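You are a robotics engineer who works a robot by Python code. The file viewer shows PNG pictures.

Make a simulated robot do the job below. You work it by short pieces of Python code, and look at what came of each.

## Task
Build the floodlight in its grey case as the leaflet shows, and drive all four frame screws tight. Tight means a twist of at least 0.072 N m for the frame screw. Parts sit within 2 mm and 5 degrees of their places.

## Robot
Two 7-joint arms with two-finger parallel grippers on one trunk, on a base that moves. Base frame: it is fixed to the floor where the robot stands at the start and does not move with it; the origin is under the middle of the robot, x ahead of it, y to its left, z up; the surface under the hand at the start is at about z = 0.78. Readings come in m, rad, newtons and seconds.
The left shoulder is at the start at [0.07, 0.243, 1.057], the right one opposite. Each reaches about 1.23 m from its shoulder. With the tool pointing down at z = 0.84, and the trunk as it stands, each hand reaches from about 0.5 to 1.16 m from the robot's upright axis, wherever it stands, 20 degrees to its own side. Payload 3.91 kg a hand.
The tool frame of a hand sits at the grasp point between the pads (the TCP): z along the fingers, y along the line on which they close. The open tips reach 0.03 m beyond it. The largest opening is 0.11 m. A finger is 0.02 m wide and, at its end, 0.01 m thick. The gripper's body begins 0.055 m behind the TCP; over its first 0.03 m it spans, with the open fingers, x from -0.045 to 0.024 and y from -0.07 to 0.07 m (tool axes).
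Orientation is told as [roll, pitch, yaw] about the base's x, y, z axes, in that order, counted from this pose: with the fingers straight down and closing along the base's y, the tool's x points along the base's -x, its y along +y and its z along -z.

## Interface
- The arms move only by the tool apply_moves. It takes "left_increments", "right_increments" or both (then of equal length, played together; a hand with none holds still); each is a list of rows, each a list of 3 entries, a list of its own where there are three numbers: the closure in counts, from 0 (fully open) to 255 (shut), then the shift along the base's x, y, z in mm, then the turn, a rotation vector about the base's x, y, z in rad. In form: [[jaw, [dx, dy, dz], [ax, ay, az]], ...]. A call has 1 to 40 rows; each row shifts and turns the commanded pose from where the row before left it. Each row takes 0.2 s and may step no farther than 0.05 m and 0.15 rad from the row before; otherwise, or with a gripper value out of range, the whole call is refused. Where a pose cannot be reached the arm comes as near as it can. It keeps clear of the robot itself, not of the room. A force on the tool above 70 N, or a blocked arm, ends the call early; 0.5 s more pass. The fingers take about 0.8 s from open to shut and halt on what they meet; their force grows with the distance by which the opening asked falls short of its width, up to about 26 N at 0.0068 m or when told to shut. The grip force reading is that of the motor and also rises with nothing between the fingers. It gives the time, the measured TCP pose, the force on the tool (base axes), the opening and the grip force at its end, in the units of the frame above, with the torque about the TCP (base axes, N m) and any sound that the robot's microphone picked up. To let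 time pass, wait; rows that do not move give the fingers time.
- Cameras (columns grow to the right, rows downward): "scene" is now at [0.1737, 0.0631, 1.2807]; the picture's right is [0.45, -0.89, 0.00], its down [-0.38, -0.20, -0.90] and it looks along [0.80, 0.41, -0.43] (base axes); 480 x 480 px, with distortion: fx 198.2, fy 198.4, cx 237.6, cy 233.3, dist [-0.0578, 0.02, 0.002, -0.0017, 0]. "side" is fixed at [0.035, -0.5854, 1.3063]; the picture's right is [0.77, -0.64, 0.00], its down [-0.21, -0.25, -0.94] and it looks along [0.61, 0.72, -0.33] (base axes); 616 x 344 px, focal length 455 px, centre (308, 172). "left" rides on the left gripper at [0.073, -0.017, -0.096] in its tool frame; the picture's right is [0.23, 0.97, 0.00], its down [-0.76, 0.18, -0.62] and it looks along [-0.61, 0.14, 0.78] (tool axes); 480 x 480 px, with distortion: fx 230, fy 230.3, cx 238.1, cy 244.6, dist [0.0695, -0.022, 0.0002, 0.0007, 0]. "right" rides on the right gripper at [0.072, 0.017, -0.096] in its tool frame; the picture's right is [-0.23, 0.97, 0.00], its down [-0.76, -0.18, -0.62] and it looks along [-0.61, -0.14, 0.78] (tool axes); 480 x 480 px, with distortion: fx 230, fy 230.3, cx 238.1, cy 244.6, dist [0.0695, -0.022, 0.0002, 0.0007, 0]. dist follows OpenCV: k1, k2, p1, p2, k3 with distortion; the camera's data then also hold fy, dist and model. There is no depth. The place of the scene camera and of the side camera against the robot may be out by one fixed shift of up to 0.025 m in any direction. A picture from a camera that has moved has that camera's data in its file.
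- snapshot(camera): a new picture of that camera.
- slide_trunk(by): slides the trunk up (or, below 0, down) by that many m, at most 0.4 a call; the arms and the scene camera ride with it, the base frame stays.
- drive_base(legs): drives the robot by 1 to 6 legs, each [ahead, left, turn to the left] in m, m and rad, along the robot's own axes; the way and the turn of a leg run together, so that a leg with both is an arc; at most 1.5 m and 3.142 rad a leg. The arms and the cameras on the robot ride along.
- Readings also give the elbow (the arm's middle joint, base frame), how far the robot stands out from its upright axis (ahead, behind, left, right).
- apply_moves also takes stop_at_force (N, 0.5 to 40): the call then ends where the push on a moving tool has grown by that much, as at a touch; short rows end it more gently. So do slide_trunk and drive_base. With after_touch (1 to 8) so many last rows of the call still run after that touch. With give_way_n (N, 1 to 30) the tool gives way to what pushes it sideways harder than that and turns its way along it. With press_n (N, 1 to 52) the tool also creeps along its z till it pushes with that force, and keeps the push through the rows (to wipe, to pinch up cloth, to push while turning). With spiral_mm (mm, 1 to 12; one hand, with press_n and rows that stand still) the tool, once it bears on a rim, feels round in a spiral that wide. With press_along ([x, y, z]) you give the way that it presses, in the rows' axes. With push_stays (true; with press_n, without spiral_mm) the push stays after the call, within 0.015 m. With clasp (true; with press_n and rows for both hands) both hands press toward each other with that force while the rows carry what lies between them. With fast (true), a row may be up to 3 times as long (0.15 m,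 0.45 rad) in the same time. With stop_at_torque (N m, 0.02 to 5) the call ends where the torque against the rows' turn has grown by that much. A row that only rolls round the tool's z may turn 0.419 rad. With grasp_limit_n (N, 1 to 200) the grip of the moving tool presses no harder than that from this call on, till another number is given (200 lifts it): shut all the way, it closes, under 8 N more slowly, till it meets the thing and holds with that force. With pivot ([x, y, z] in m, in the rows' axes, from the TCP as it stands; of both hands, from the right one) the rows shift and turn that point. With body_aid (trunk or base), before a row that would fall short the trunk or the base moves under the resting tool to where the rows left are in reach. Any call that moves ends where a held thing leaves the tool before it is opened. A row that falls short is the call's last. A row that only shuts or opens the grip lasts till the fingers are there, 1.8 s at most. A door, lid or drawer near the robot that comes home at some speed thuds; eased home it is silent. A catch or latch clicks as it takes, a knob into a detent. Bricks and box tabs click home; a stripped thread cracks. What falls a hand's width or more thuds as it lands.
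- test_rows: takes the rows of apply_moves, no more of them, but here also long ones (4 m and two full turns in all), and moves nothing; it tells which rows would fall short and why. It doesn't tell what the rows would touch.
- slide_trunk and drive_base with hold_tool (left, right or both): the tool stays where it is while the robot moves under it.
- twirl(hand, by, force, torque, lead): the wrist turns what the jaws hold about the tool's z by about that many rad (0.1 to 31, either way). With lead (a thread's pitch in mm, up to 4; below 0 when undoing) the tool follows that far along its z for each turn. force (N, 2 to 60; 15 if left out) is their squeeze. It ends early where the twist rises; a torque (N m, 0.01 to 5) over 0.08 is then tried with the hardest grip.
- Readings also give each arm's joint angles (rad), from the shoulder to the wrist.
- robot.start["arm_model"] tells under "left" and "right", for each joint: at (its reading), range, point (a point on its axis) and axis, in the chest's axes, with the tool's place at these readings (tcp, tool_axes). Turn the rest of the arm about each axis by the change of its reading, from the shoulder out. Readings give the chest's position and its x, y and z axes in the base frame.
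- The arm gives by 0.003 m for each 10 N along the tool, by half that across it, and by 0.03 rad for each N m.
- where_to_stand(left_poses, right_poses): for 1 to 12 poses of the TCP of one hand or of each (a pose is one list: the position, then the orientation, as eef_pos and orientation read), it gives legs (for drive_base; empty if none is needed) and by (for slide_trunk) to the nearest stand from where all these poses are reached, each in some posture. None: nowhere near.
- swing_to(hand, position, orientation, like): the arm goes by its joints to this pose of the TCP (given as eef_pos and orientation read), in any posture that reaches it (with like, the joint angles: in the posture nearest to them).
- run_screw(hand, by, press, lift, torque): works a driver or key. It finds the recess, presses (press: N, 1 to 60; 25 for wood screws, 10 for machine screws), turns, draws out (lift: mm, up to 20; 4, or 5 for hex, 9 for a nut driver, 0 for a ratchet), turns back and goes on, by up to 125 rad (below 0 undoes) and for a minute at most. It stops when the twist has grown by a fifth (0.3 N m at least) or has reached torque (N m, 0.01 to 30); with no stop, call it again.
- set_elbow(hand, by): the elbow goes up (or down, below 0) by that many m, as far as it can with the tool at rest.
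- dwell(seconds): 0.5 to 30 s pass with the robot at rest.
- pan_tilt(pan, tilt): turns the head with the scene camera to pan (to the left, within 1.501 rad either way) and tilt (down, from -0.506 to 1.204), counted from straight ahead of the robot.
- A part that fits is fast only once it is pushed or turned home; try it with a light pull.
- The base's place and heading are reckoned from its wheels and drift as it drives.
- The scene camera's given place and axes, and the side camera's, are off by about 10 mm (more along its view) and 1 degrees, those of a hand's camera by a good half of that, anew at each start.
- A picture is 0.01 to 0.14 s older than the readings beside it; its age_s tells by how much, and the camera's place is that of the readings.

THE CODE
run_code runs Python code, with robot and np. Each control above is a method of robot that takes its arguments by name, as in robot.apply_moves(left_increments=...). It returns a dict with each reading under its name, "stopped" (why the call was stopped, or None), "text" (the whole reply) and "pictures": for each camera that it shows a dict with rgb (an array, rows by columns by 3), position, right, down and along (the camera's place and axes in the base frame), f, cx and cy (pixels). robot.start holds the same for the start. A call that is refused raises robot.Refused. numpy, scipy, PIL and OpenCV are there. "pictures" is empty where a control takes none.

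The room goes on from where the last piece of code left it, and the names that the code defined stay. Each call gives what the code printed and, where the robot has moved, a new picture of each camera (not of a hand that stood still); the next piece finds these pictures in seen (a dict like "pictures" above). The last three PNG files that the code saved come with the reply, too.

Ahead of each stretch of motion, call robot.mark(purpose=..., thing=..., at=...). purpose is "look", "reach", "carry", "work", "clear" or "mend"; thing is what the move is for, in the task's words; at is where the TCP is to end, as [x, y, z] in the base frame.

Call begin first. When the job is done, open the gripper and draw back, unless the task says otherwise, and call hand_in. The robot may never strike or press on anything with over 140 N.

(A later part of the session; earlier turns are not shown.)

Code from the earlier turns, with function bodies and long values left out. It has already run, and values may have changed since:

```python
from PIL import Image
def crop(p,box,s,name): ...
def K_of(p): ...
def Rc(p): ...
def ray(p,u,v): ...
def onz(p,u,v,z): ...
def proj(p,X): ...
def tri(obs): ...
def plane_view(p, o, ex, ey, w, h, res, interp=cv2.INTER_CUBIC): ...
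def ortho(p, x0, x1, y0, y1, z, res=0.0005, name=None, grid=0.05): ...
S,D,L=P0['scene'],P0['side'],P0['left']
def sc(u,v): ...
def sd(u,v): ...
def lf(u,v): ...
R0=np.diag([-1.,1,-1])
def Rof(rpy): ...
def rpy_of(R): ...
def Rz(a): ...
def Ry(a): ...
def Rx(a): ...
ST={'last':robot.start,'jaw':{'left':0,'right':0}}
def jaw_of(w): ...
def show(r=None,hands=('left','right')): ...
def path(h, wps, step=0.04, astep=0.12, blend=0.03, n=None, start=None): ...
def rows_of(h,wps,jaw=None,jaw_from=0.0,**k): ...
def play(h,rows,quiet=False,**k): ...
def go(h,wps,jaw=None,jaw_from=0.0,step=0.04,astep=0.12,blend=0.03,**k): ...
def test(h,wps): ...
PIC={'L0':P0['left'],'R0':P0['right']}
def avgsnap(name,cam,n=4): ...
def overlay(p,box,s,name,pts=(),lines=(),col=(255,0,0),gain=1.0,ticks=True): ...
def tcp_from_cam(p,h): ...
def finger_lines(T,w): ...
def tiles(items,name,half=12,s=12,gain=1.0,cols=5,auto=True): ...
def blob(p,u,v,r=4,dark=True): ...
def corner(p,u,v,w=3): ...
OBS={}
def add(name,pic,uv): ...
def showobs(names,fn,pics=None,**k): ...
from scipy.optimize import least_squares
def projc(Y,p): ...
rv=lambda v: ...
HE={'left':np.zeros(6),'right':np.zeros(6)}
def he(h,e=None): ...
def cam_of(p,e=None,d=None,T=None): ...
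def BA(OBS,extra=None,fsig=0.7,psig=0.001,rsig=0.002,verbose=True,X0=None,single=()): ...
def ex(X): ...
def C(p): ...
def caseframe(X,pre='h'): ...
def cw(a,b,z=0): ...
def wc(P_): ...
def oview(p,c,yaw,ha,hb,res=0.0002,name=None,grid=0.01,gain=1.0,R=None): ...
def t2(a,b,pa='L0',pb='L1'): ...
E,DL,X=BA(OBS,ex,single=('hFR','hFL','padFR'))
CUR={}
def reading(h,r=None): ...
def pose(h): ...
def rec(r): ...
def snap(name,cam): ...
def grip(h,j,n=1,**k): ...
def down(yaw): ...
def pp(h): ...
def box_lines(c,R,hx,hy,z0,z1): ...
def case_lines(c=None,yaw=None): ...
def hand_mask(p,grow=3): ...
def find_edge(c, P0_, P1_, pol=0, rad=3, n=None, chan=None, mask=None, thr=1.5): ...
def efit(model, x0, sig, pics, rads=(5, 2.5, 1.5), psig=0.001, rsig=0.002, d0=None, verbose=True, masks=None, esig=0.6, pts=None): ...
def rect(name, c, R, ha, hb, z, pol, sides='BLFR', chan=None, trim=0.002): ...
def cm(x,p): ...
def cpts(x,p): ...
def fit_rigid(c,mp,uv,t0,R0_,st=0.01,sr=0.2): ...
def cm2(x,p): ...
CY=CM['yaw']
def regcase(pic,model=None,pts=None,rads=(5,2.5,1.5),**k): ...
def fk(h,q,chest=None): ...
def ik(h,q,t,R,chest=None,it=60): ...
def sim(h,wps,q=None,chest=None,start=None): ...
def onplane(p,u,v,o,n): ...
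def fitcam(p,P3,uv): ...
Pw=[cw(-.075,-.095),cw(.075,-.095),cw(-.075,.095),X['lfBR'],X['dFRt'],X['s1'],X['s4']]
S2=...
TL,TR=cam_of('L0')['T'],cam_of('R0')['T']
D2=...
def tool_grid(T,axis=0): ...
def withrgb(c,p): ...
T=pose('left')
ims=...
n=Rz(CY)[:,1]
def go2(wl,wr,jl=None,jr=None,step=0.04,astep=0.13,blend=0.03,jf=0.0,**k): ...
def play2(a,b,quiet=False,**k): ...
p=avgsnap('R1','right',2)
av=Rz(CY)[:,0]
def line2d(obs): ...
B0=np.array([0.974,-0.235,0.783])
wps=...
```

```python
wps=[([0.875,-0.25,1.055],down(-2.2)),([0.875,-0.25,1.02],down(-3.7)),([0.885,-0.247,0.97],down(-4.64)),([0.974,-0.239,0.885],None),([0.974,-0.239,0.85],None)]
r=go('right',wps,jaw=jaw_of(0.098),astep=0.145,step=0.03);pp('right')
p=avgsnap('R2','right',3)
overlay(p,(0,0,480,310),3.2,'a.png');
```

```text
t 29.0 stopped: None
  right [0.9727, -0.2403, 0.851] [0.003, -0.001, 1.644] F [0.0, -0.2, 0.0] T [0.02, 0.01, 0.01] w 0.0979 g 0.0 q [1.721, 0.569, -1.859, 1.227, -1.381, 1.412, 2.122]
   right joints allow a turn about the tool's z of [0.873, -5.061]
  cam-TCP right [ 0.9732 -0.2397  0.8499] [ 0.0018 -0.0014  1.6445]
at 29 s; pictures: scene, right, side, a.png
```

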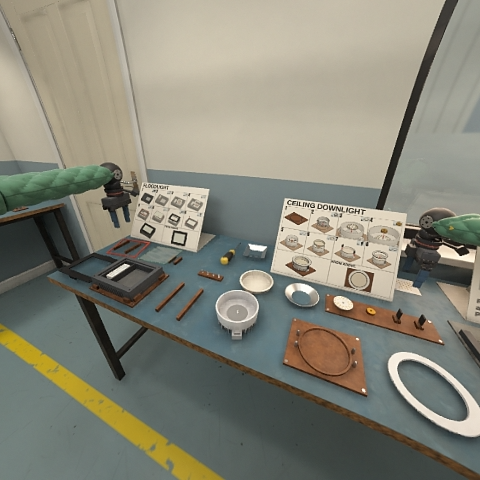

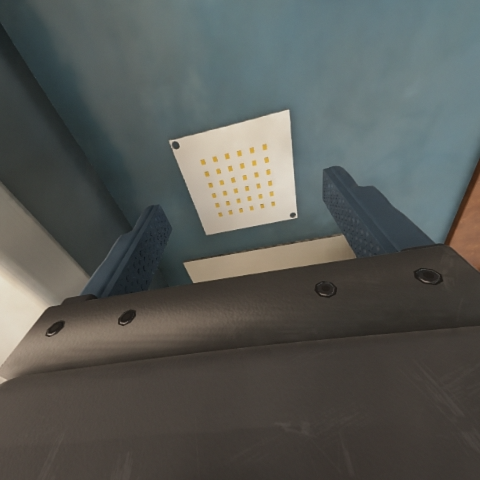

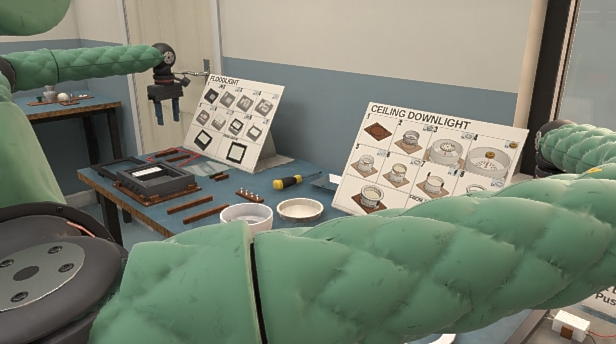

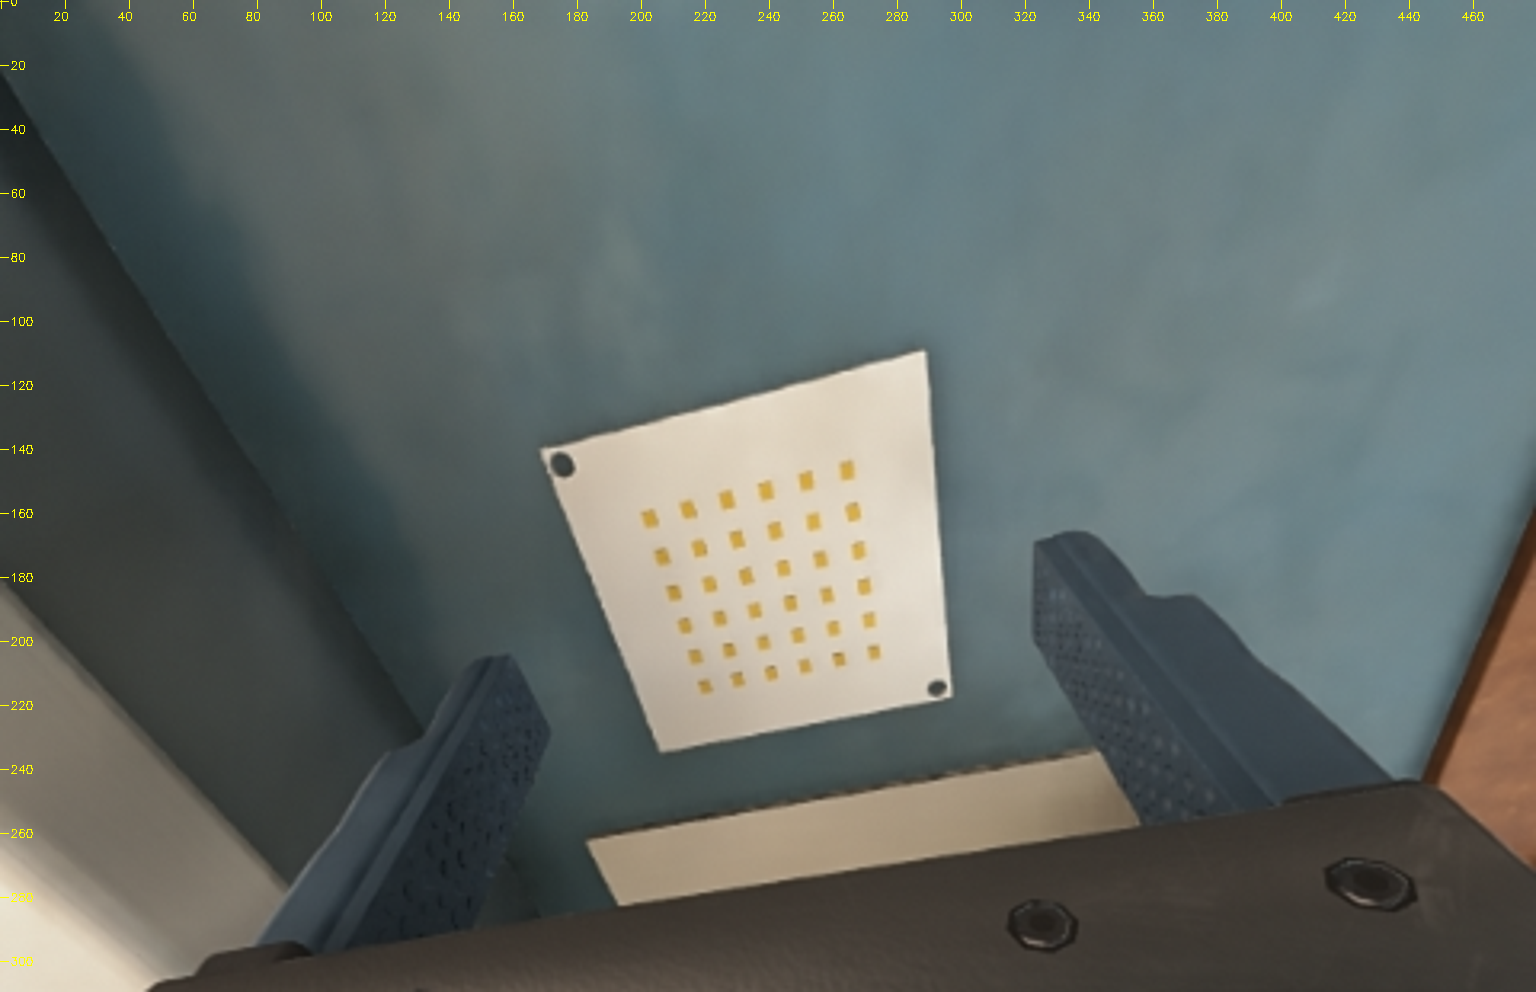

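```python
def ledblob(p,u,v,r):
    q=dict(PIC[p]);q['rgb']=np.repeat(q['rgb'][:,:,2:3],3,2);return blob(q,u,v,r)
for n,a,b in(('ledBR',(295,167.8),(202.6,161.5)),('ledFR',(274,153),(264.3,146.3)),('ledFL',(292.5,127),(272.6,203.2)),('ledBL',(314,143.7),(220,214))):
    add(n,'R1',ledblob('R1',*a,2.2));add(n,'R2',ledblob('R2',*b,3.6))
add('bhBR','R1',blob('R1',295.4,179.3,1.6));add('bhBR','R2',blob('R2',175.3,144.8,4.2))
add('bhFL','R1',blob('R1',291.8,111,2));add('bhFL','R2',blob('R2',292.3,214.6,3.2))
add('bFR','R1',corner('R1',258.3,156));add('bFR','R2',corner('R2',289,109))
add('bBL','R1',corner('R1',331.3,139.8));add('bBL','R2',corner('R2',206,234.7))
add('ftB','R1',corner('R1',360.6,136));add('ftB','R2',corner('R2',182.5,262.3))
add('dlBR','R0',corner('R0',159.5,186.5));add('dlBR','R1',corner('R1',259.5,46.6))
add('plB','R0',blob('R0',106,172.8,2.8,False));add('plB','R1',blob('R1',191,86.8,4,False))
add('plF','R0',blob('R0',81.5,137.3,2.8,False));add('plF','R1',blob('R1',142.8,51,4.5,False))
add('gp','R0',corner('R0',93.5,194.3));add('gp','R1',corner('R1',195.3,137.3))
add('l3','R0',corner('R0',80,210.5));add('l3','R1',corner('R1',193.8,173.2))
add('hBL','L8',blob('L8',404.3,84,6));add('hBL','L7',blob('L7',130,239.5,5))
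for k,a,b in(('L5',(195.3,121.7),(308.7,149.8)),('L6',(183.2,128.7),(312.8,160)),('L7',(182.7,128.7),(315.3,161))):
    add('padBL',k,corner(k,*a));add('padFL',k,corner(k,*b))
add('gkBR','L8',(171,51.4));add('gkFR','L8',(299.2,90.2));add('gkFL','L8',(253,225));add('glFL','L8',(311.8,66));add('glFL','L5',(97,190.6))
add('frBRo','L8',corner('L8',336.4,125.5));add('frBRo','L1',corner('L1',309.3,143.8))
add('frhBR','L8',blob('L8',338.8,137.3,4));add('frhBR','L1',(316.3,139.5))
add('frhFR','L8',(435.3,182.2));add('frhFR','L0',blob('L0',360.9,178.2,2.8));add('frhFR','L1',(366.7,4.7));add('frhFR','L5',blob('L5',280.3,258,3.2))
add('frhBL','L8',blob('L8',263.5,253.8,2.6));add('frhBL','L1',blob('L1',430,154.7,3));add('frhBL','L0',(412.3,251))
add('frBLo','L8',corner('L8',256.8,255.3))
add('lf5','L8',corner('L8',52.5,21.3));add('lf6','L8',corner('L8',33.6,143))
OBS['lf5'].pop('L8');add('lf5','L8',corner('L8',125.3,78))
for k in('glBR','shBL','shFR','shFL','frBLi'): OBS.pop(k,None)
E,d,X=BA(OBS,ex,single=('hFR','hFL','padFR'))
for n in X: print(n,X[n])
```

```text
left finger res [ 0.1 -0.2  0.2  0.1  0.1  0.  -0.4  0. ] bolt [-0.1  0.2  0.1 -0.   0.2  0.  -0.2 -0.1]
right finger res [-0.2  0.1  0.2  0.1  0.   0.2 -0.1  0. ] bolt [ 0.1  0.2 -0.1 -0.  -0.2  0.1  0.1 -0.3]
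L0 rms 0.19 d [-0.3  0.9  0.4  1.2  0.1  0.9] []
L1 rms 0.18 d [ 0.2 -1.   0.7 -2.6 -0.9  0.4] []
L2 rms 0.10 d [-0.8  0.3  0.4  0.6  0.7  0.7] []
L3 rms 0.13 d [-0.2  0.3 -0.8  0.4  0.   0.2] []
L5 rms 0.12 d [-0.1  0.2 -0.6 -0.2 -0.5 -0.4] []
L6 rms 0.05 d [ 1.4  0.4  0.1  0.1 -0.3  0.1] []
L7 rms 0.05 d [ 0.1 -0.3 -0.7 -0.   0.1 -0.3] []
L8 rms 0.11 d [-0.1 -0.8  0.5 -0.7  1.2 -0.9] []
R0 rms 0.02 d [-0.3 -0.2  0.  -0.3  0.4 -0.4] []
R1 rms 0.03 d [ 0.4  0.3 -0.   0.3 -0.4  0.1] []
R2 rms 0.02 d [-0.  -0.1  0.  -0.   0.  -0.1] []
HE [-0.3909 -1.0153 -6.9843 -2.0108  3.8611 -2.2885 -4.6653 -1.8564 -2.8592  6.7097 -2.5182 -2.496 ] 
sd [0.6 0.4 0.8 1.7 2.2 2.  0.6 0.4 0.8 2.  3.  2.4] g [-0.0004  0.0005  0.      0.023  -0.0634  0.0252  0.0458]
hBR [0.5914 0.5986 0.8288]
hBL [0.5785 0.7722 0.8288]
hFR [0.4579 0.5887 0.8288]
hFL [0.445  0.7623 0.8288]
padBR [0.5651 0.6167 0.8039]
padBL [0.5585 0.7005 0.8038]
padFL [0.4754 0.6943 0.8039]
padFR [0.4808 0.6108 0.8039]
frFRi [0.4591 0.8306 0.7891]
frBLo [0.5676 1.0073 0.787 ]
gkFR [0.6364 0.8105 0.7791]
gkFL [0.5975 0.9656 0.7787]
gkBR [0.7507 0.8393 0.7968]
gkBL [0.7132 0.9961 0.7938]
glFR [0.6492 0.6326 0.7934]
glFL [0.6376 0.791  0.7805]
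lfBR [0.8008 0.594  0.7829]
lf1 [0.8019 0.662  0.7947]
lf2 [0.7937 0.7449 0.7956]
lf3 [0.8363 0.6646 0.8488]
lf4 [0.8272 0.7478 0.8507]
lf5 [0.7815 0.8767 0.7932]
lf6 [0.815  0.9358 0.8573]
s1 [0.6888 0.4013 0.7975]
s2 [0.6867 0.4252 0.797 ]
s3 [0.6851 0.4492 0.7968]
s4 [0.6839 0.4733 0.7969]
dFRt [0.7206 0.509  0.8006]
dFRb [0.7206 0.5082 0.7805]
ledBR [ 0.9983 -0.2545  0.7802]
ledFR [ 0.9534 -0.258   0.7801]
ledFL [ 0.95   -0.2133  0.7804]
ledBL [ 0.9948 -0.2099  0.7806]
bhBR [ 1.014  -0.2683  0.7805]
bhFL [ 0.9342 -0.1995  0.7797]
bFR [ 0.9365 -0.2776  0.7792]
bBL [ 1.0117 -0.1904  0.7801]
ftB [ 1.0423 -0.1613  0.7817]
dlBR [ 0.8509 -0.1755  0.7843]
plB [ 0.803  -0.2615  0.7882]
plF [ 0.7379 -0.2664  0.7886]
gp [ 0.839  -0.3147  0.7856]
l3 [ 0.8647 -0.3647  0.7862]
frBRo [0.5856 0.8166 0.7873]
frhBR [0.5769 0.8242 0.7884]
frhFR [0.4431 0.8117 0.7885]
frhBL [0.5606 0.998  0.7876]
at 29 s; pictures: none, as the robot has not moved
```

```python
HE.update(E);DL.update(d);CC,CY=caseframe(X)
def bm(x,p):
    return rect('b',[x['x'],x['y'],x['z']],Rz(x['yaw']),x['h'],x['h'],0,1)
BM,d=efit(bm,dict(x=.974,y=-.234,z=.780,yaw=.077,h=.0405),dict(x=.01,y=.01,z=.01,yaw=.05,h=.003),['R1','R2'],rads=(3,1.5));DL.update(d)
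CUR['right']=C('R2')['T']
G=np.array([BM['x'],BM['y'],BM['z']])+Rz(BM['yaw'])@[0,-0.003,0.028]
Rg=down(BM['yaw']+np.pi/2)
rows=rows_of('right',[(G+[0,0,0.005],Rg)],jaw_of(0.091),step=0.005)+[[jaw_of(0.091),[0,0,-1.2],[0,0,0]]]*9
r=play('right',rows,stop_at_force=3);pp('right');print(G)
p=avgsnap('R3','right',2)
_,d=efit(bm,BM,{},['R3'],rads=(4,2,1.5));DL.update(d);print(C('R3')['T'][0],rpy_of(C('R3')['T'][1]))
overlay(C('R3'),(100,90,400,290),5,'a.png',lines=[s[1:3] for s in bm(BM,0)]+finger_lines(C('R3')['T'],p['w']));
```

```text
R1 [ 0.2  0.4 -0.1  0.4 -0.1  0.4] bB:26 -0.00~0.06 | bL:26 -0.01~0.04 | bF:26 -0.01~0.08 | bR:26 0.00~0.05
R2 [-0.2 -0.4  0.1 -0.1  0.1 -0.2] bB:26 -0.00~0.10 | bL:26 -0.00~0.09 | bF:26 0.00~0.12 | bR:26 0.00~0.12
x=974.03(0.85)  y=-234.00(0.78)  z=779.42(1.66)  yaw=74.82(2.42)  h=41.03(0.24)
t 32.5 stopped: stopped in row 15 (right hand): the force on the tool changed by as much as was asked; the commanded pose now lies on the row's line, as far along as the tool got
  right [0.9739, -0.236, 0.8109] [0.001, -0.001, 1.644] F [-0.5, -1.0, 1.3] T [0.05, -0.06, -0.05] w 0.091 g 0.1 q [1.679, 0.559, -1.866, 1.216, -1.403, 1.372, 2.128]
   right joints allow a turn about the tool's z of [0.873, -5.061]
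   stopped in row 15 (right hand) the force on the tool changed by as much as was asked; the commanded pose now lies on the row's line, as far along as the tool got
  cam-TCP right [ 0.9753 -0.2357  0.8088] [0.0004 0.0012 1.6433]
[ 0.9743 -0.237   0.8074]
R3 [-0.9 -0.   0.5 -0.   0.1 -0.2] bB:26 -0.00~0.09 | bL:26 -0.01~0.11 | bF:26 -0.00~0.13 | bR:26 0.01~0.16

[ 0.9744 -0.2357  0.8093] [0.0005 0.0012 1.6431]
at 32 s; pictures: scene, right, side, a.png
```

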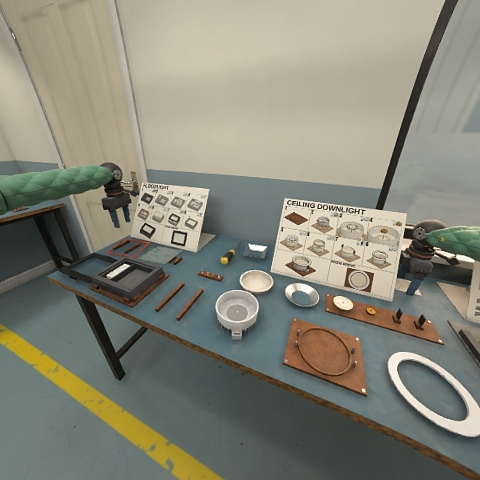

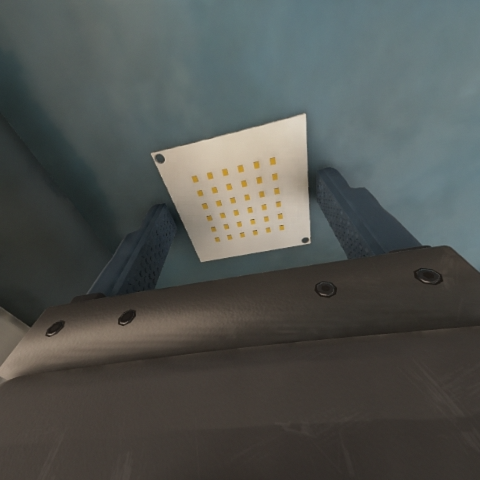

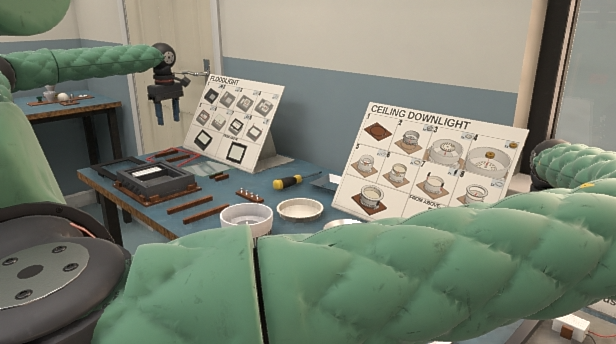

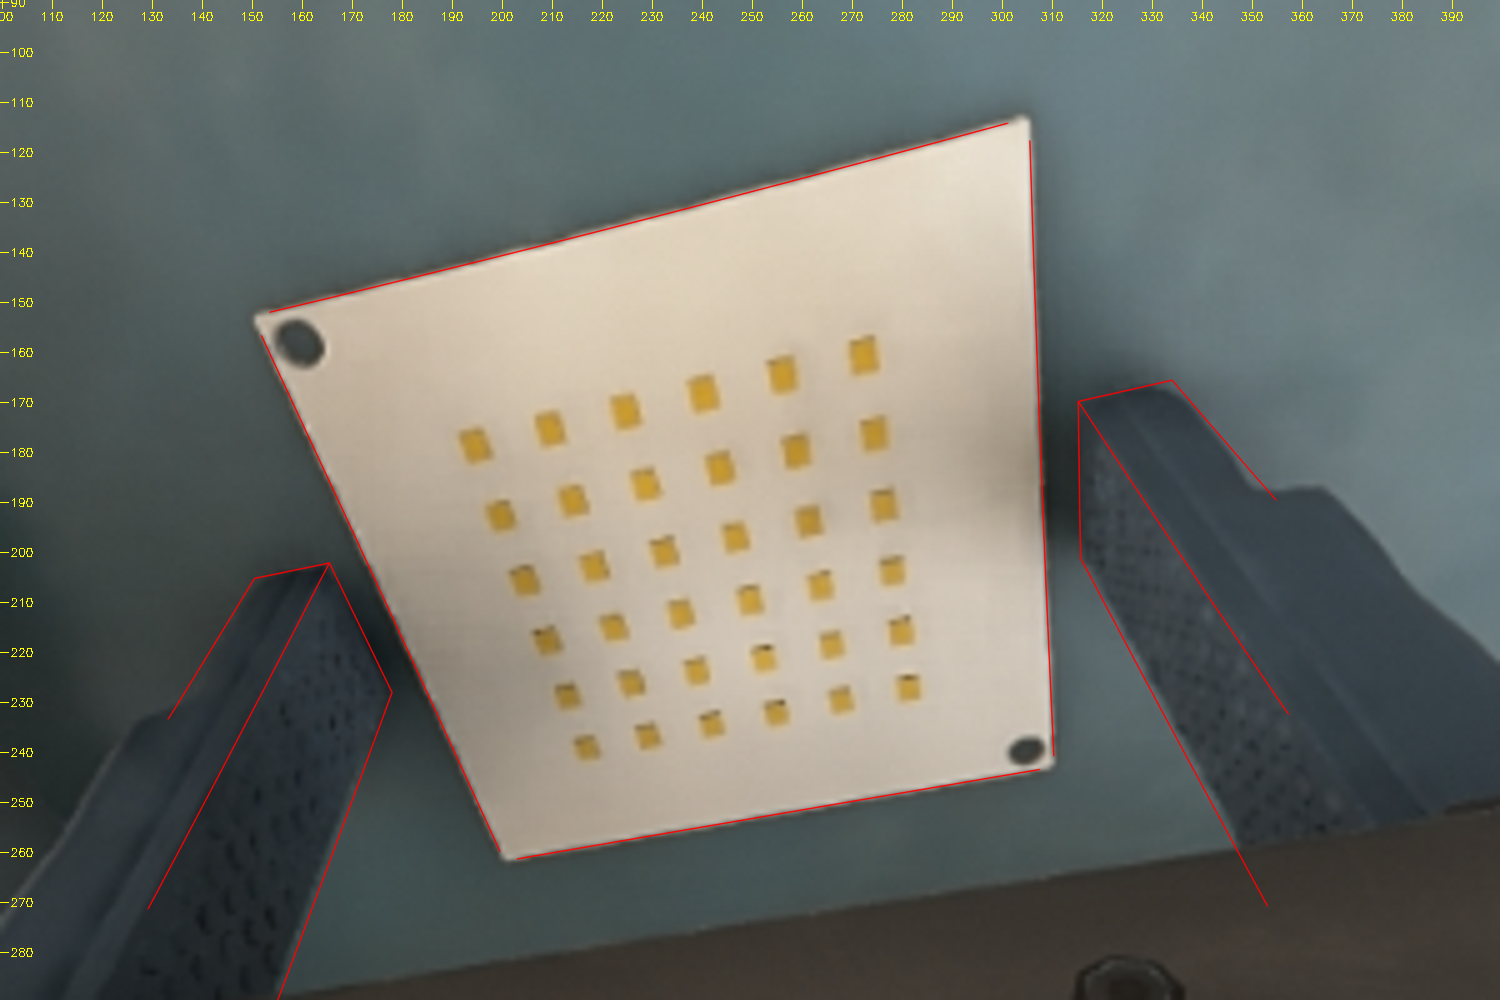

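```python
r=play('right',[[jaw_of(0.091),[0,0,-0.8],[0,0,0]],[255,[0,0,0],[0,0,0]],[255,[0,0,0],[0,0,0]]]);pp('right')
p=avgsnap('R4','right',2)
def held_model(pic):
    T=cam_of(pic)['T']
    def m(x,p): return rect('b',T[0]+T[1]@[x['x'],x['y'],x['z']],T[1]@rv([x['rx'],x['ry'],x['rz']])@R0@Rz(-np.pi/2),x['h'],x['h'],0,1)
    return m
HB,_=efit(held_model('R4'),dict(x=-.002,y=0,z=.029,rx=0,ry=0,rz=0,h=.041),dict(x=.005,y=.005,z=.005,rx=.1,ry=.1,rz=.1),['R4'],psig=None,d0={'R4':np.zeros(6)},rads=(4,2,1.5))
overlay(cam_of('R4'),(100,90,400,290),5,'a.png',lines=[s[1:3] for s in held_model('R4')(HB,0)]+finger_lines(cam_of('R4')['T'],p['w']));
```

```text
t 33.5 stopped: None
  right [0.9758, -0.2368, 0.8109] [0.001, -0.001, 1.644] F [-2.7, -1.8, 3.9] T [-0.02, 0.01, -0.01] w 0.081 g 26.1 q [1.677, 0.557, -1.866, 1.211, -1.403, 1.372, 2.124]
   left_mean force [0.2, 0.31, -0.28]
   right_mean force [0.03, 0.14, 3.11]
   right joints allow a turn about the tool's z of [0.873, -5.061]
  cam-TCP right [ 0.9747 -0.2356  0.8094] [-0.0002 -0.0006  1.6424]
R4 [-0.  0.  0.  0.  0.  0.] bB:16 0.03~0.10 | bL:25 0.01~0.11 | bF:15 0.02~0.15 | bR:25 -0.00~0.12
x=-1.93(0.09)  y=-0.24(0.10)  z=29.73(0.21)  rx=-0.06(6.70)  ry=-0.84(3.65)  rz=1.36(2.08)
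at 34 s; pictures: scene, right, side, a.png
```

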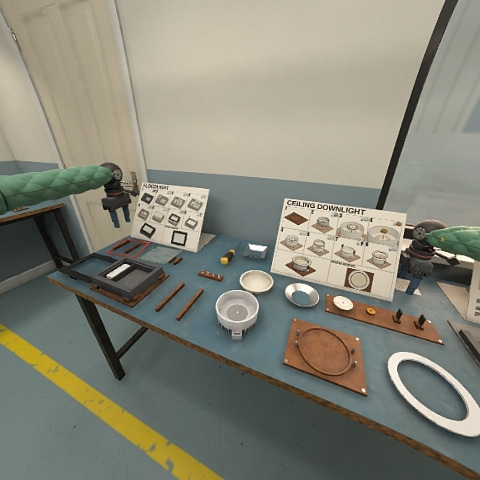

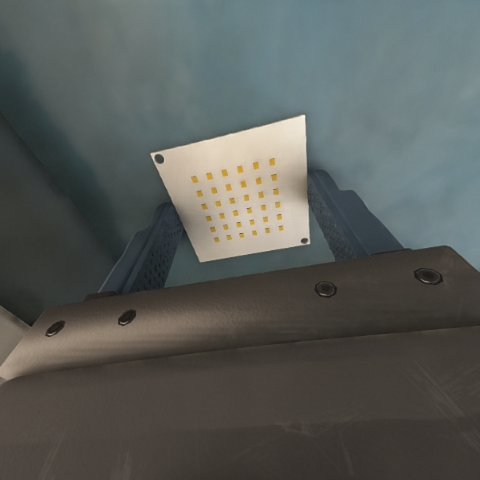

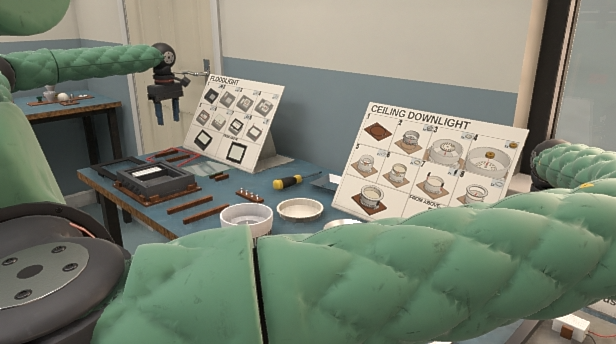

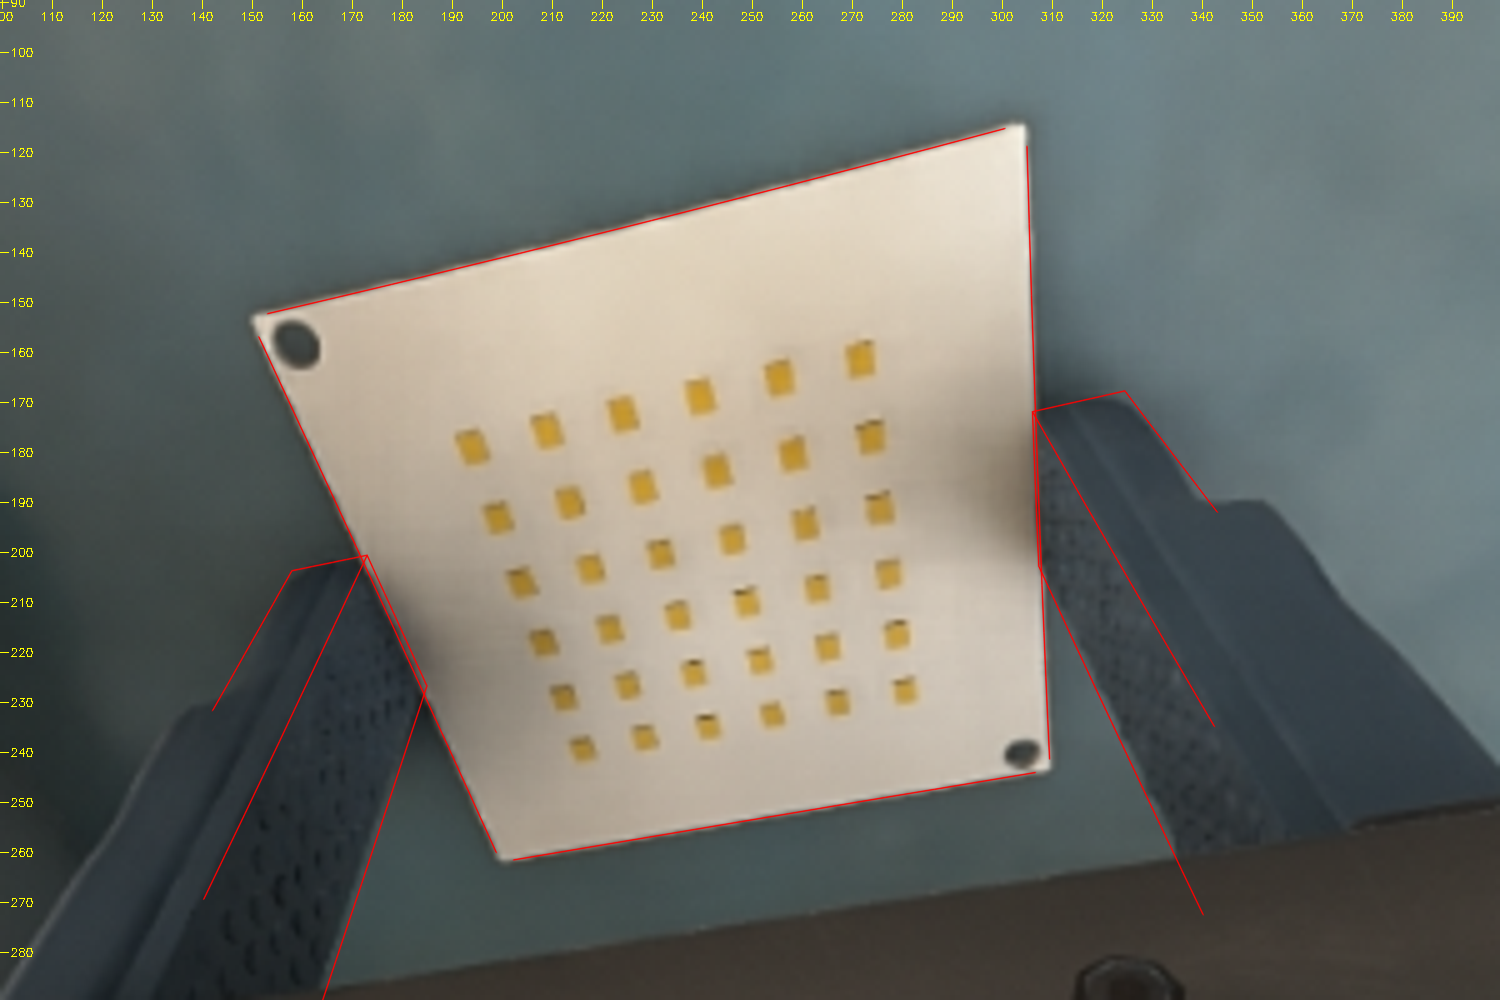

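```python
robot.mark(purpose='carry',thing='LED board',at=list(cw(0,-0.027,0.005)))
t,R=pose('right')
r=go('right',[(t+[0,0,0.02],None),([0.885,-0.245,0.85],None)],step=0.025,blend=0.02);pp('right')
def held(pic,x0):
    return efit(held_model(pic),x0,dict(x=.005,y=.005,z=.005,rx=.1,ry=.1,rz=.1),[pic],psig=None,d0={pic:np.zeros(6)},rads=(3,2,1.5))[0]
p=avgsnap('R5','right',2);HB5=held('R5',HB)
```

```text
t 35.2 stopped: None
  right [0.8843, -0.246, 0.8494] [-0.002, 0.0, 1.643] F [1.1, -0.1, -0.8] T [0.02, 0.01, -0.01] w 0.081 g 26.5 q [1.751, 0.712, -1.861, 1.52, -1.429, 1.398, 2.274]
   right joints allow a turn about the tool's z of [0.698, -5.236]
  cam-TCP right [ 0.8847 -0.2449  0.8486] [-0.001  -0.0005  1.6452]
R5 [-0.  0. -0.  0. -0. -0.] bB:16 -0.00~0.09 | bL:26 0.00~0.11 | bF:15 0.00~0.14 | bR:26 -0.00~0.09
x=-1.69(0.09)  y=-0.24(0.10)  z=29.57(0.21)  rx=-0.07(6.58)  ry=-3.44(3.66)  rz=1.12(2.07)
at 35 s; pictures: scene, right, side
```

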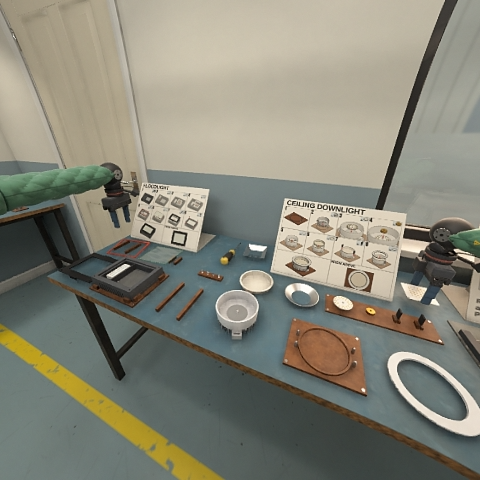

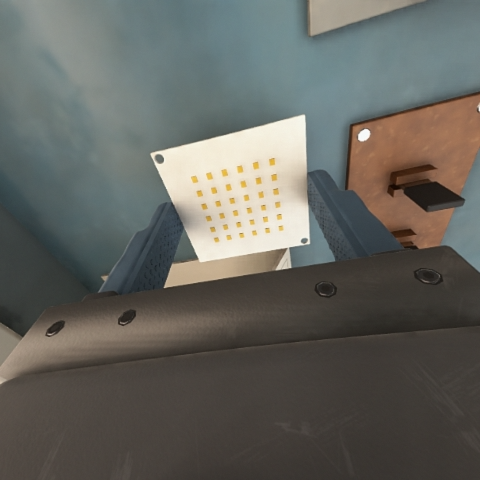

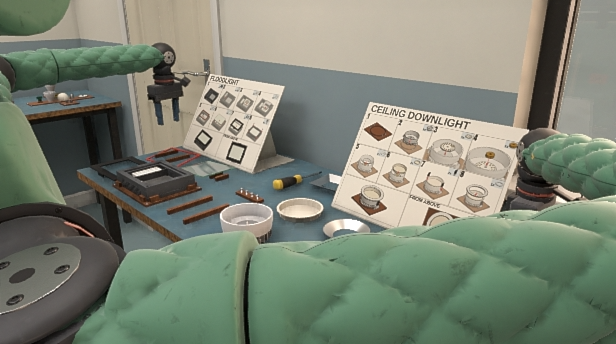

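```python
print('white',tri([(C('L8'),437,270),(C('L5'),454,260.5)]),onz(C('L8'),437,270,0),onz(C('L8'),432,306,0),onz(C('L5'),460,313,0),onz(C('L5'),437,325,0))
ims=[overlay(PIC[k],(380,200,480,380),5,None) for k in('L5','L8','L3')]
Image.fromarray(np.hstack(ims)).save('a.png')
cp,cR=np.array(ST['last']['chest position']),np.array(ST['last']['chest axes']).T
for dz in(0,0.1):
    ch=(cp+[-0.1,0.68,dz],cR);print('dz',dz)
    q=sim('right',[([0.57,0.56,0.95],down(1.644)),([0.52,0.655,0.835],None),([0.52,0.655,0.93],None),([0.93,0.36,0.9],None),([0.93,0.36,0.81],None),([0.70,0.6,0.82],None),([0.52,0.56,0.85],None)],chest=ch)
    q=sim('left',[([0.665,0.88,0.95],None),([0.66,0.9,0.81],None),([0.52,0.68,0.86],down(1.64)),([0.45,0.68,0.86],down(1.64)),([0.52,0.68,1.03],down(0))],chest=ch)
```

```text
white (array([-0.8769,  1.166 , -0.0078]), [array([-0.2, -0.3]), array([0.3, 0.3])]) [-0.8683  1.1642  0.    ] [-1.1652  1.4102  0.    ] [-1.292   1.5264  0.    ] [-1.2635  1.6867  0.    ]
dz 0
right [0.57 0.56 0.95] q [ 1.91  0.73 -1.8   2.02 -1.35  1.46  2.74] err 0.000/0.000 elbow [0.38 0.1  1.19] wrist [0.57 0.56 1.14]
right [0.52  0.655 0.835] q [ 1.78  0.57 -1.87  2.08 -1.5   1.33  2.97] err 0.000/0.000 elbow [0.44 0.18 1.14] wrist [0.52 0.65 1.03]
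right [0.52  0.655 0.93 ] q [ 1.88  0.58 -1.79  2.07 -1.36  1.41  2.94] err 0.000/0.000 elbow [0.42 0.17 1.19] wrist [0.52 0.65 1.12]
right [0.93 0.36 0.9 ] q [ 1.72  0.51 -1.82  0.93 -1.36  1.5   1.89] err 0.000/0.000 elbow [0.46 0.2  1.12] wrist [0.93 0.36 1.09]
right [0.93 0.36 0.81] q [ 1.63  0.51 -1.84  0.93 -1.39  1.41  1.89] err 0.000/0.000 elbow [0.46 0.2  1.07] wrist [0.93 0.36 1.  ]
right [0.7  0.6  0.82] q [ 1.72  0.55 -1.86  1.68 -1.46  1.35  2.6 ] err 0.000/0.000 elbow [0.45 0.18 1.12] wrist [0.7  0.6  1.01]
right [0.52 0.56 0.85] q [ 1.81  0.76 -1.88  2.15 -1.5   1.36  2.85] err 0.000/0.000 elbow [0.38 0.09 1.14] wrist [0.52 0.56 1.04]
left [0.665 0.88  0.95 ] q [-0.92  2.5   0.84  1.82  2.02 -1.2   2.72] err 0.000/0.000 elbow [0.34 1.22 1.31] wrist [0.66 0.88 1.14]
left [0.66 0.9  0.81] q [-1.06  2.5   0.76  1.84  1.87 -1.02  2.77] err 0.000/0.000 elbow [0.37 1.23 1.25] wrist [0.66 0.9  1.  ]
left [0.52 0.68 0.86] q [-1.15  2.57  1.11  2.1   1.8  -1.14  3.  ] err 0.046/0.046 elbow [0.41 1.19 1.23] wrist [0.52 0.73 1.06]
left [0.45 0.68 0.86] q [-1.15  2.57  1.16  2.17  1.82 -1.18  3.  ] err 0.061/0.086 elbow [0.41 1.19 1.23] wrist [0.48 0.72 1.08]
left [0.52 0.68 1.03] q [-1.15  2.57  1.43  2.03  1.92 -1.47  1.42] err 0.017/0.081 elbow [0.41 1.19 1.24] wrist [0.51 0.7  1.22]
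dz 0.1
right [0.57 0.56 0.95] q [ 1.8   0.73 -1.87  2.03 -1.49  1.36  2.77] err 0.000/0.000 elbow [0.39 0.1  1.24] wrist [0.57 0.56 1.14]
right [0.52  0.655 0.835] q [ 1.66  0.55 -1.94  2.05 -1.65  1.25  3.  ] err 0.000/0.000 elbow [0.45 0.19 1.18] wrist [0.52 0.65 1.03]
right [0.52  0.655 0.93 ] q [ 1.76  0.57 -1.86  2.08 -1.52  1.33  2.98] err 0.000/0.000 elbow [0.44 0.17 1.24] wrist [0.52 0.65 1.12]
right [0.93 0.36 0.9 ] q [ 1.62  0.51 -1.84  0.92 -1.39  1.4   1.89] err 0.000/0.000 elbow [0.46 0.2  1.17] wrist [0.93 0.36 1.09]
right [0.93 0.36 0.81] q [ 1.53  0.48 -1.86  0.87 -1.4   1.31  1.87] err 0.000/0.000 elbow [0.47 0.22 1.12] wrist [0.93 0.36 1.  ]
right [0.7  0.6  0.82] q [ 1.62  0.53 -1.92  1.65 -1.55  1.25  2.6 ] err 0.000/0.000 elbow [0.45 0.19 1.17] wrist [0.7  0.6  1.01]
right [0.52 0.56 0.85] q [ 1.7   0.73 -1.96  2.12 -1.65  1.26  2.88] err 0.000/0.000 elbow [0.39 0.1  1.19] wrist [0.52 0.56 1.04]
left [0.665 0.88  0.95 ] q [-1.03  2.51  0.8   1.83  1.91 -1.08  2.77] err 0.000/0.000 elbow [0.37 1.22 1.37] wrist [0.66 0.88 1.14]
left [0.66 0.9  0.81] q [-1.15  2.57  0.66  1.8   1.82 -0.86  2.8 ] err 0.002/0.002 elbow [0.41 1.2  1.32] wrist [0.66 0.9  1.  ]
left [0.52 0.68 0.86] q [-1.15  2.57  0.93  2.13  1.71 -0.93  3.  ] err 0.082/0.082 elbow [0.41 1.19 1.33] wrist [0.51 0.77 1.08]
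left [0.45 0.68 0.86] q [-1.15  2.57  0.93  2.21  1.73 -0.93  3.  ] err 0.083/0.083 elbow [0.41 1.19 1.33] wrist [0.47 0.76 1.08]
left [0.52 0.68 1.03] q [-1.15  2.57  1.24  2.09  1.83 -1.28  1.43] err 0.027/0.083 elbow [0.41 1.19 1.34] wrist [0.51 0.71 1.22]
at 35 s; pictures: a.png
```

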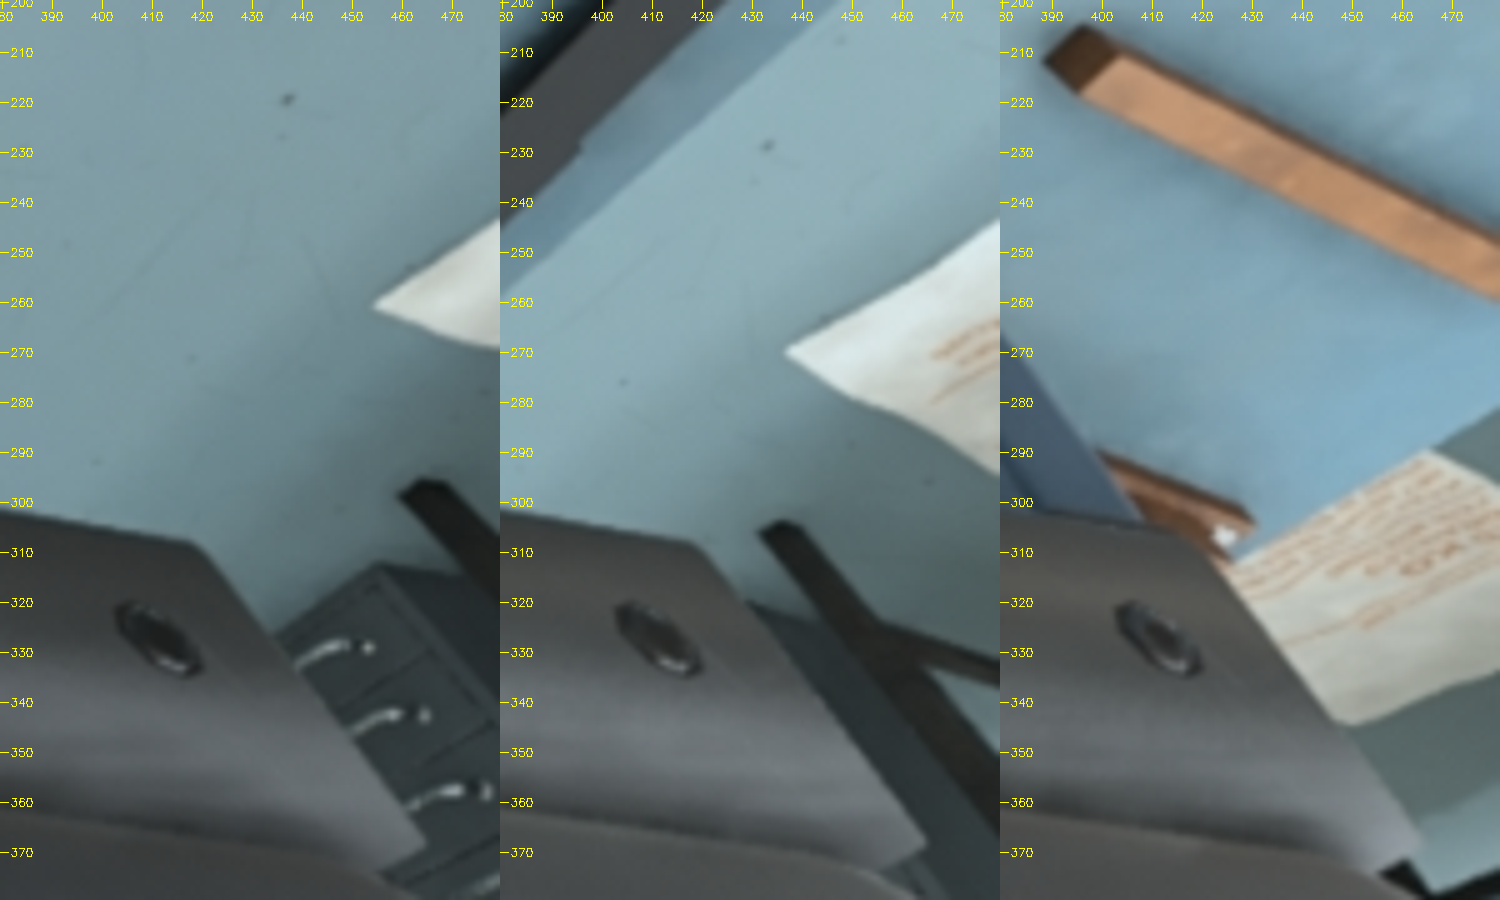

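```python
ql=np.array(ST['last']['left_joint angles']);t,R,_,_=fk('left',ql)
for seed in([1.9,1.38,-1.9,1.32,1.73,-1.56,1.68],[1.6,1.38,-1.6,1.32,1.73,-1.56,1.68]):
    q2,e,pts=ik('left',seed,t,R);print(q2,e,pts[3])
    print(np.array([fk('left',ql+(q2-ql)*s)[0]-t for s in np.linspace(0,1,7)]))
ch=(cp+[-0.15,0.68,0],cR)
q=sim('right',[([0.57,0.56,0.95],down(1.644)),([0.52,0.655,0.835],None),([0.52,0.655,0.93],None),([0.93,0.36,0.9],None),([0.93,0.36,0.81],None),([0.70,0.6,0.82],None),([0.52,0.56,0.85],None)],chest=ch)
q=sim('left',[([0.665,0.88,0.95],None),([0.66,0.9,0.81],None),([0.52,0.68,0.86],down(1.64)),([0.45,0.68,0.86],down(1.64)),([0.52,0.68,1.03],down(0))],chest=ch,q=q2)
ortho(cam_of('R0'),0.82,1.04,0.25,0.47,0.80,0.0003,'a.png',0.02);
```

```text
[ 1.9922  1.4461 -1.881   1.3185  1.5874 -1.6806  1.6904] 4.607312843425895e-05 [0.169  0.7739 1.0875]
[[ 0.      0.      0.    ]
 [-0.0549  0.0466  0.0015]
 [-0.0866  0.0664 -0.0222]
 [-0.0867  0.061  -0.0504]
 [-0.061   0.0392 -0.0623]
 [-0.0259  0.0143 -0.0458]
 [-0.     -0.      0.    ]]
[ 1.7209  1.4513 -1.5659  1.3188  1.5437 -1.7167  1.6904] 0.00015078192760721788 [0.1711 0.7743 1.0713]
[[ 0.      0.      0.    ]
 [-0.0508  0.0438  0.0047]
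 [-0.082   0.0646 -0.0127]
 [-0.086   0.0633 -0.0361]
 [-0.0656  0.0457 -0.0485]
 [-0.032   0.0211 -0.0378]
 [-0.0001 -0.0001  0.    ]]
right [0.57 0.56 0.95] q [ 1.89  0.7  -1.8   1.9  -1.35  1.47  2.66] err 0.000/0.000 elbow [0.34 0.12 1.18] wrist [0.57 0.56 1.14]
right [0.52  0.655 0.835] q [ 1.77  0.55 -1.87  1.97 -1.48  1.33  2.88] err 0.000/0.000 elbow [0.39 0.18 1.14] wrist [0.52 0.65 1.03]
right [0.52  0.655 0.93 ] q [ 1.87  0.56 -1.79  1.96 -1.36  1.42  2.85] err 0.000/0.000 elbow [0.38 0.18 1.19] wrist [0.52 0.65 1.12]
right [0.93 0.36 0.9 ] q [ 1.68  0.37 -1.81  0.62 -1.35  1.53  1.74] err 0.000/0.000 elbow [0.44 0.28 1.1 ] wrist [0.93 0.36 1.09]
right [0.93 0.36 0.81] q [ 1.59  0.36 -1.82  0.62 -1.36  1.45  1.74] err 0.000/0.000 elbow [0.44 0.28 1.05] wrist [0.93 0.36 1.  ]
right [0.7  0.6  0.82] q [ 1.71  0.51 -1.86  1.54 -1.44  1.36  2.51] err 0.000/0.000 elbow [0.41 0.21 1.11] wrist [0.7  0.6  1.01]
right [0.52 0.56 0.85] q [ 1.8   0.73 -1.88  2.03 -1.48  1.36  2.77] err 0.000/0.000 elbow [0.34 0.1  1.14] wrist [0.52 0.56 1.04]
left [0.665 0.88  0.95 ] q [ 1.68  0.74 -1.57  1.68  1.65 -1.64  2.77] err 0.000/0.000 elbow [0.34 1.26 1.1 ] wrist [0.66 0.88 1.14]
left [0.66 0.9  0.81] q [ 1.55  0.78 -1.64  1.71  1.53 -1.49  2.76] err 0.000/0.000 elbow [0.33 1.28 1.04] wrist [0.66 0.9  1.  ]
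left [0.52 0.68 0.86] q [ 1.17  0.46 -1.11  1.95  1.32 -1.95  3.  ] err 0.000/0.000 elbow [0.39 1.13 0.88] wrist [0.52 0.68 1.05]
left [0.45 0.68 0.86] q [ 1.06  0.46 -1.02  2.09  1.28 -2.01  3.  ] err 0.028/0.028 elbow [0.36 1.13 0.83] wrist [0.46 0.69 1.04]
left [0.52 0.68 1.03] q [ 1.44  0.44 -1.09  1.9   1.59 -2.01  1.44] err 0.000/0.028 elbow [0.42 1.12 1.01] wrist [0.52 0.68 1.22]
at 35 s; pictures: a.png
```

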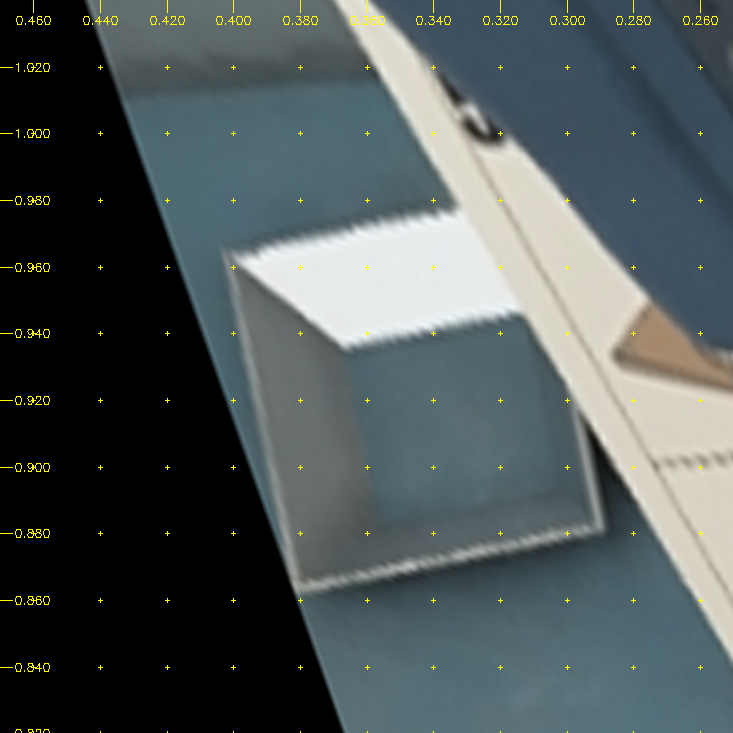

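```python
print('housing rim',tri([(S2,237.5,304),(D2,245,213)]))
robot.mark(purpose='carry',thing='LED board',at=list(cw(0,-0.027,0.005)))
r=go('right',[([0.83,-0.245,0.92],None),([0.76,-0.22,0.95],None),([0.71,-0.12,0.95],None)],step=0.035)
if not r['stopped']:
    tl,Rl=np.array([0.645,0.885,0.97]),down(-1.32)
    q3,e,_=ik('left',[1.95,1.4,-1.85,1.35,1.6,-1.7,-1.45],tl,Rl);print(q3,e)
    robot.mark(purpose='reach',thing='gasket',at=list(tl))
    try:
        r=rec(robot.swing_to(hand='left',position=list(tl),orientation=[0,0,-1.32],like=[float(x) for x in q3]));show(r)
    except robot.Refused as ex_: print('refused',ex_)
p=avgsnap('L9','left',3)
```

```text
housing rim (array([0.5536, 0.2517, 0.8431]), [array([-0.3,  0.5]), array([ 0.5, -0.5])])
t 38.0 stopped: None
  right [0.7099, -0.1197, 0.9521] [-0.001, 0.0, 1.643] F [-0.2, 0.5, -0.2] T [0.01, -0.01, 0.04] w 0.081 g 26.0 q [1.909, 0.719, -1.813, 1.944, -1.346, 1.459, 2.681]
   right joints allow a turn about the tool's z of [0.349, -5.585]
[ 1.9809  1.462  -1.8343  1.3205  1.5777 -1.7204 -1.4668] 1.590246253391294e-05
t 48.6 stopped: None
  left [0.6453, 0.8845, 0.9697] [0.0, -0.002, -1.318] F [-0.8, -0.1, -0.2] T [0.01, -0.03, -0.02] w 0.0549 g 0.2 q [1.874, 1.478, -1.693, 1.346, 1.557, -1.745, -1.456]
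  right [0.71, -0.1198, 0.9522] [-0.001, 0.0, 1.643] F [-0.5, 0.3, -0.6] T [0.05, -0.04, -0.03] w 0.081 g 25.8 q [1.913, 0.717, -1.817, 1.944, -1.344, 1.457, 2.679]
at 49 s; pictures: scene, right, left, side
```

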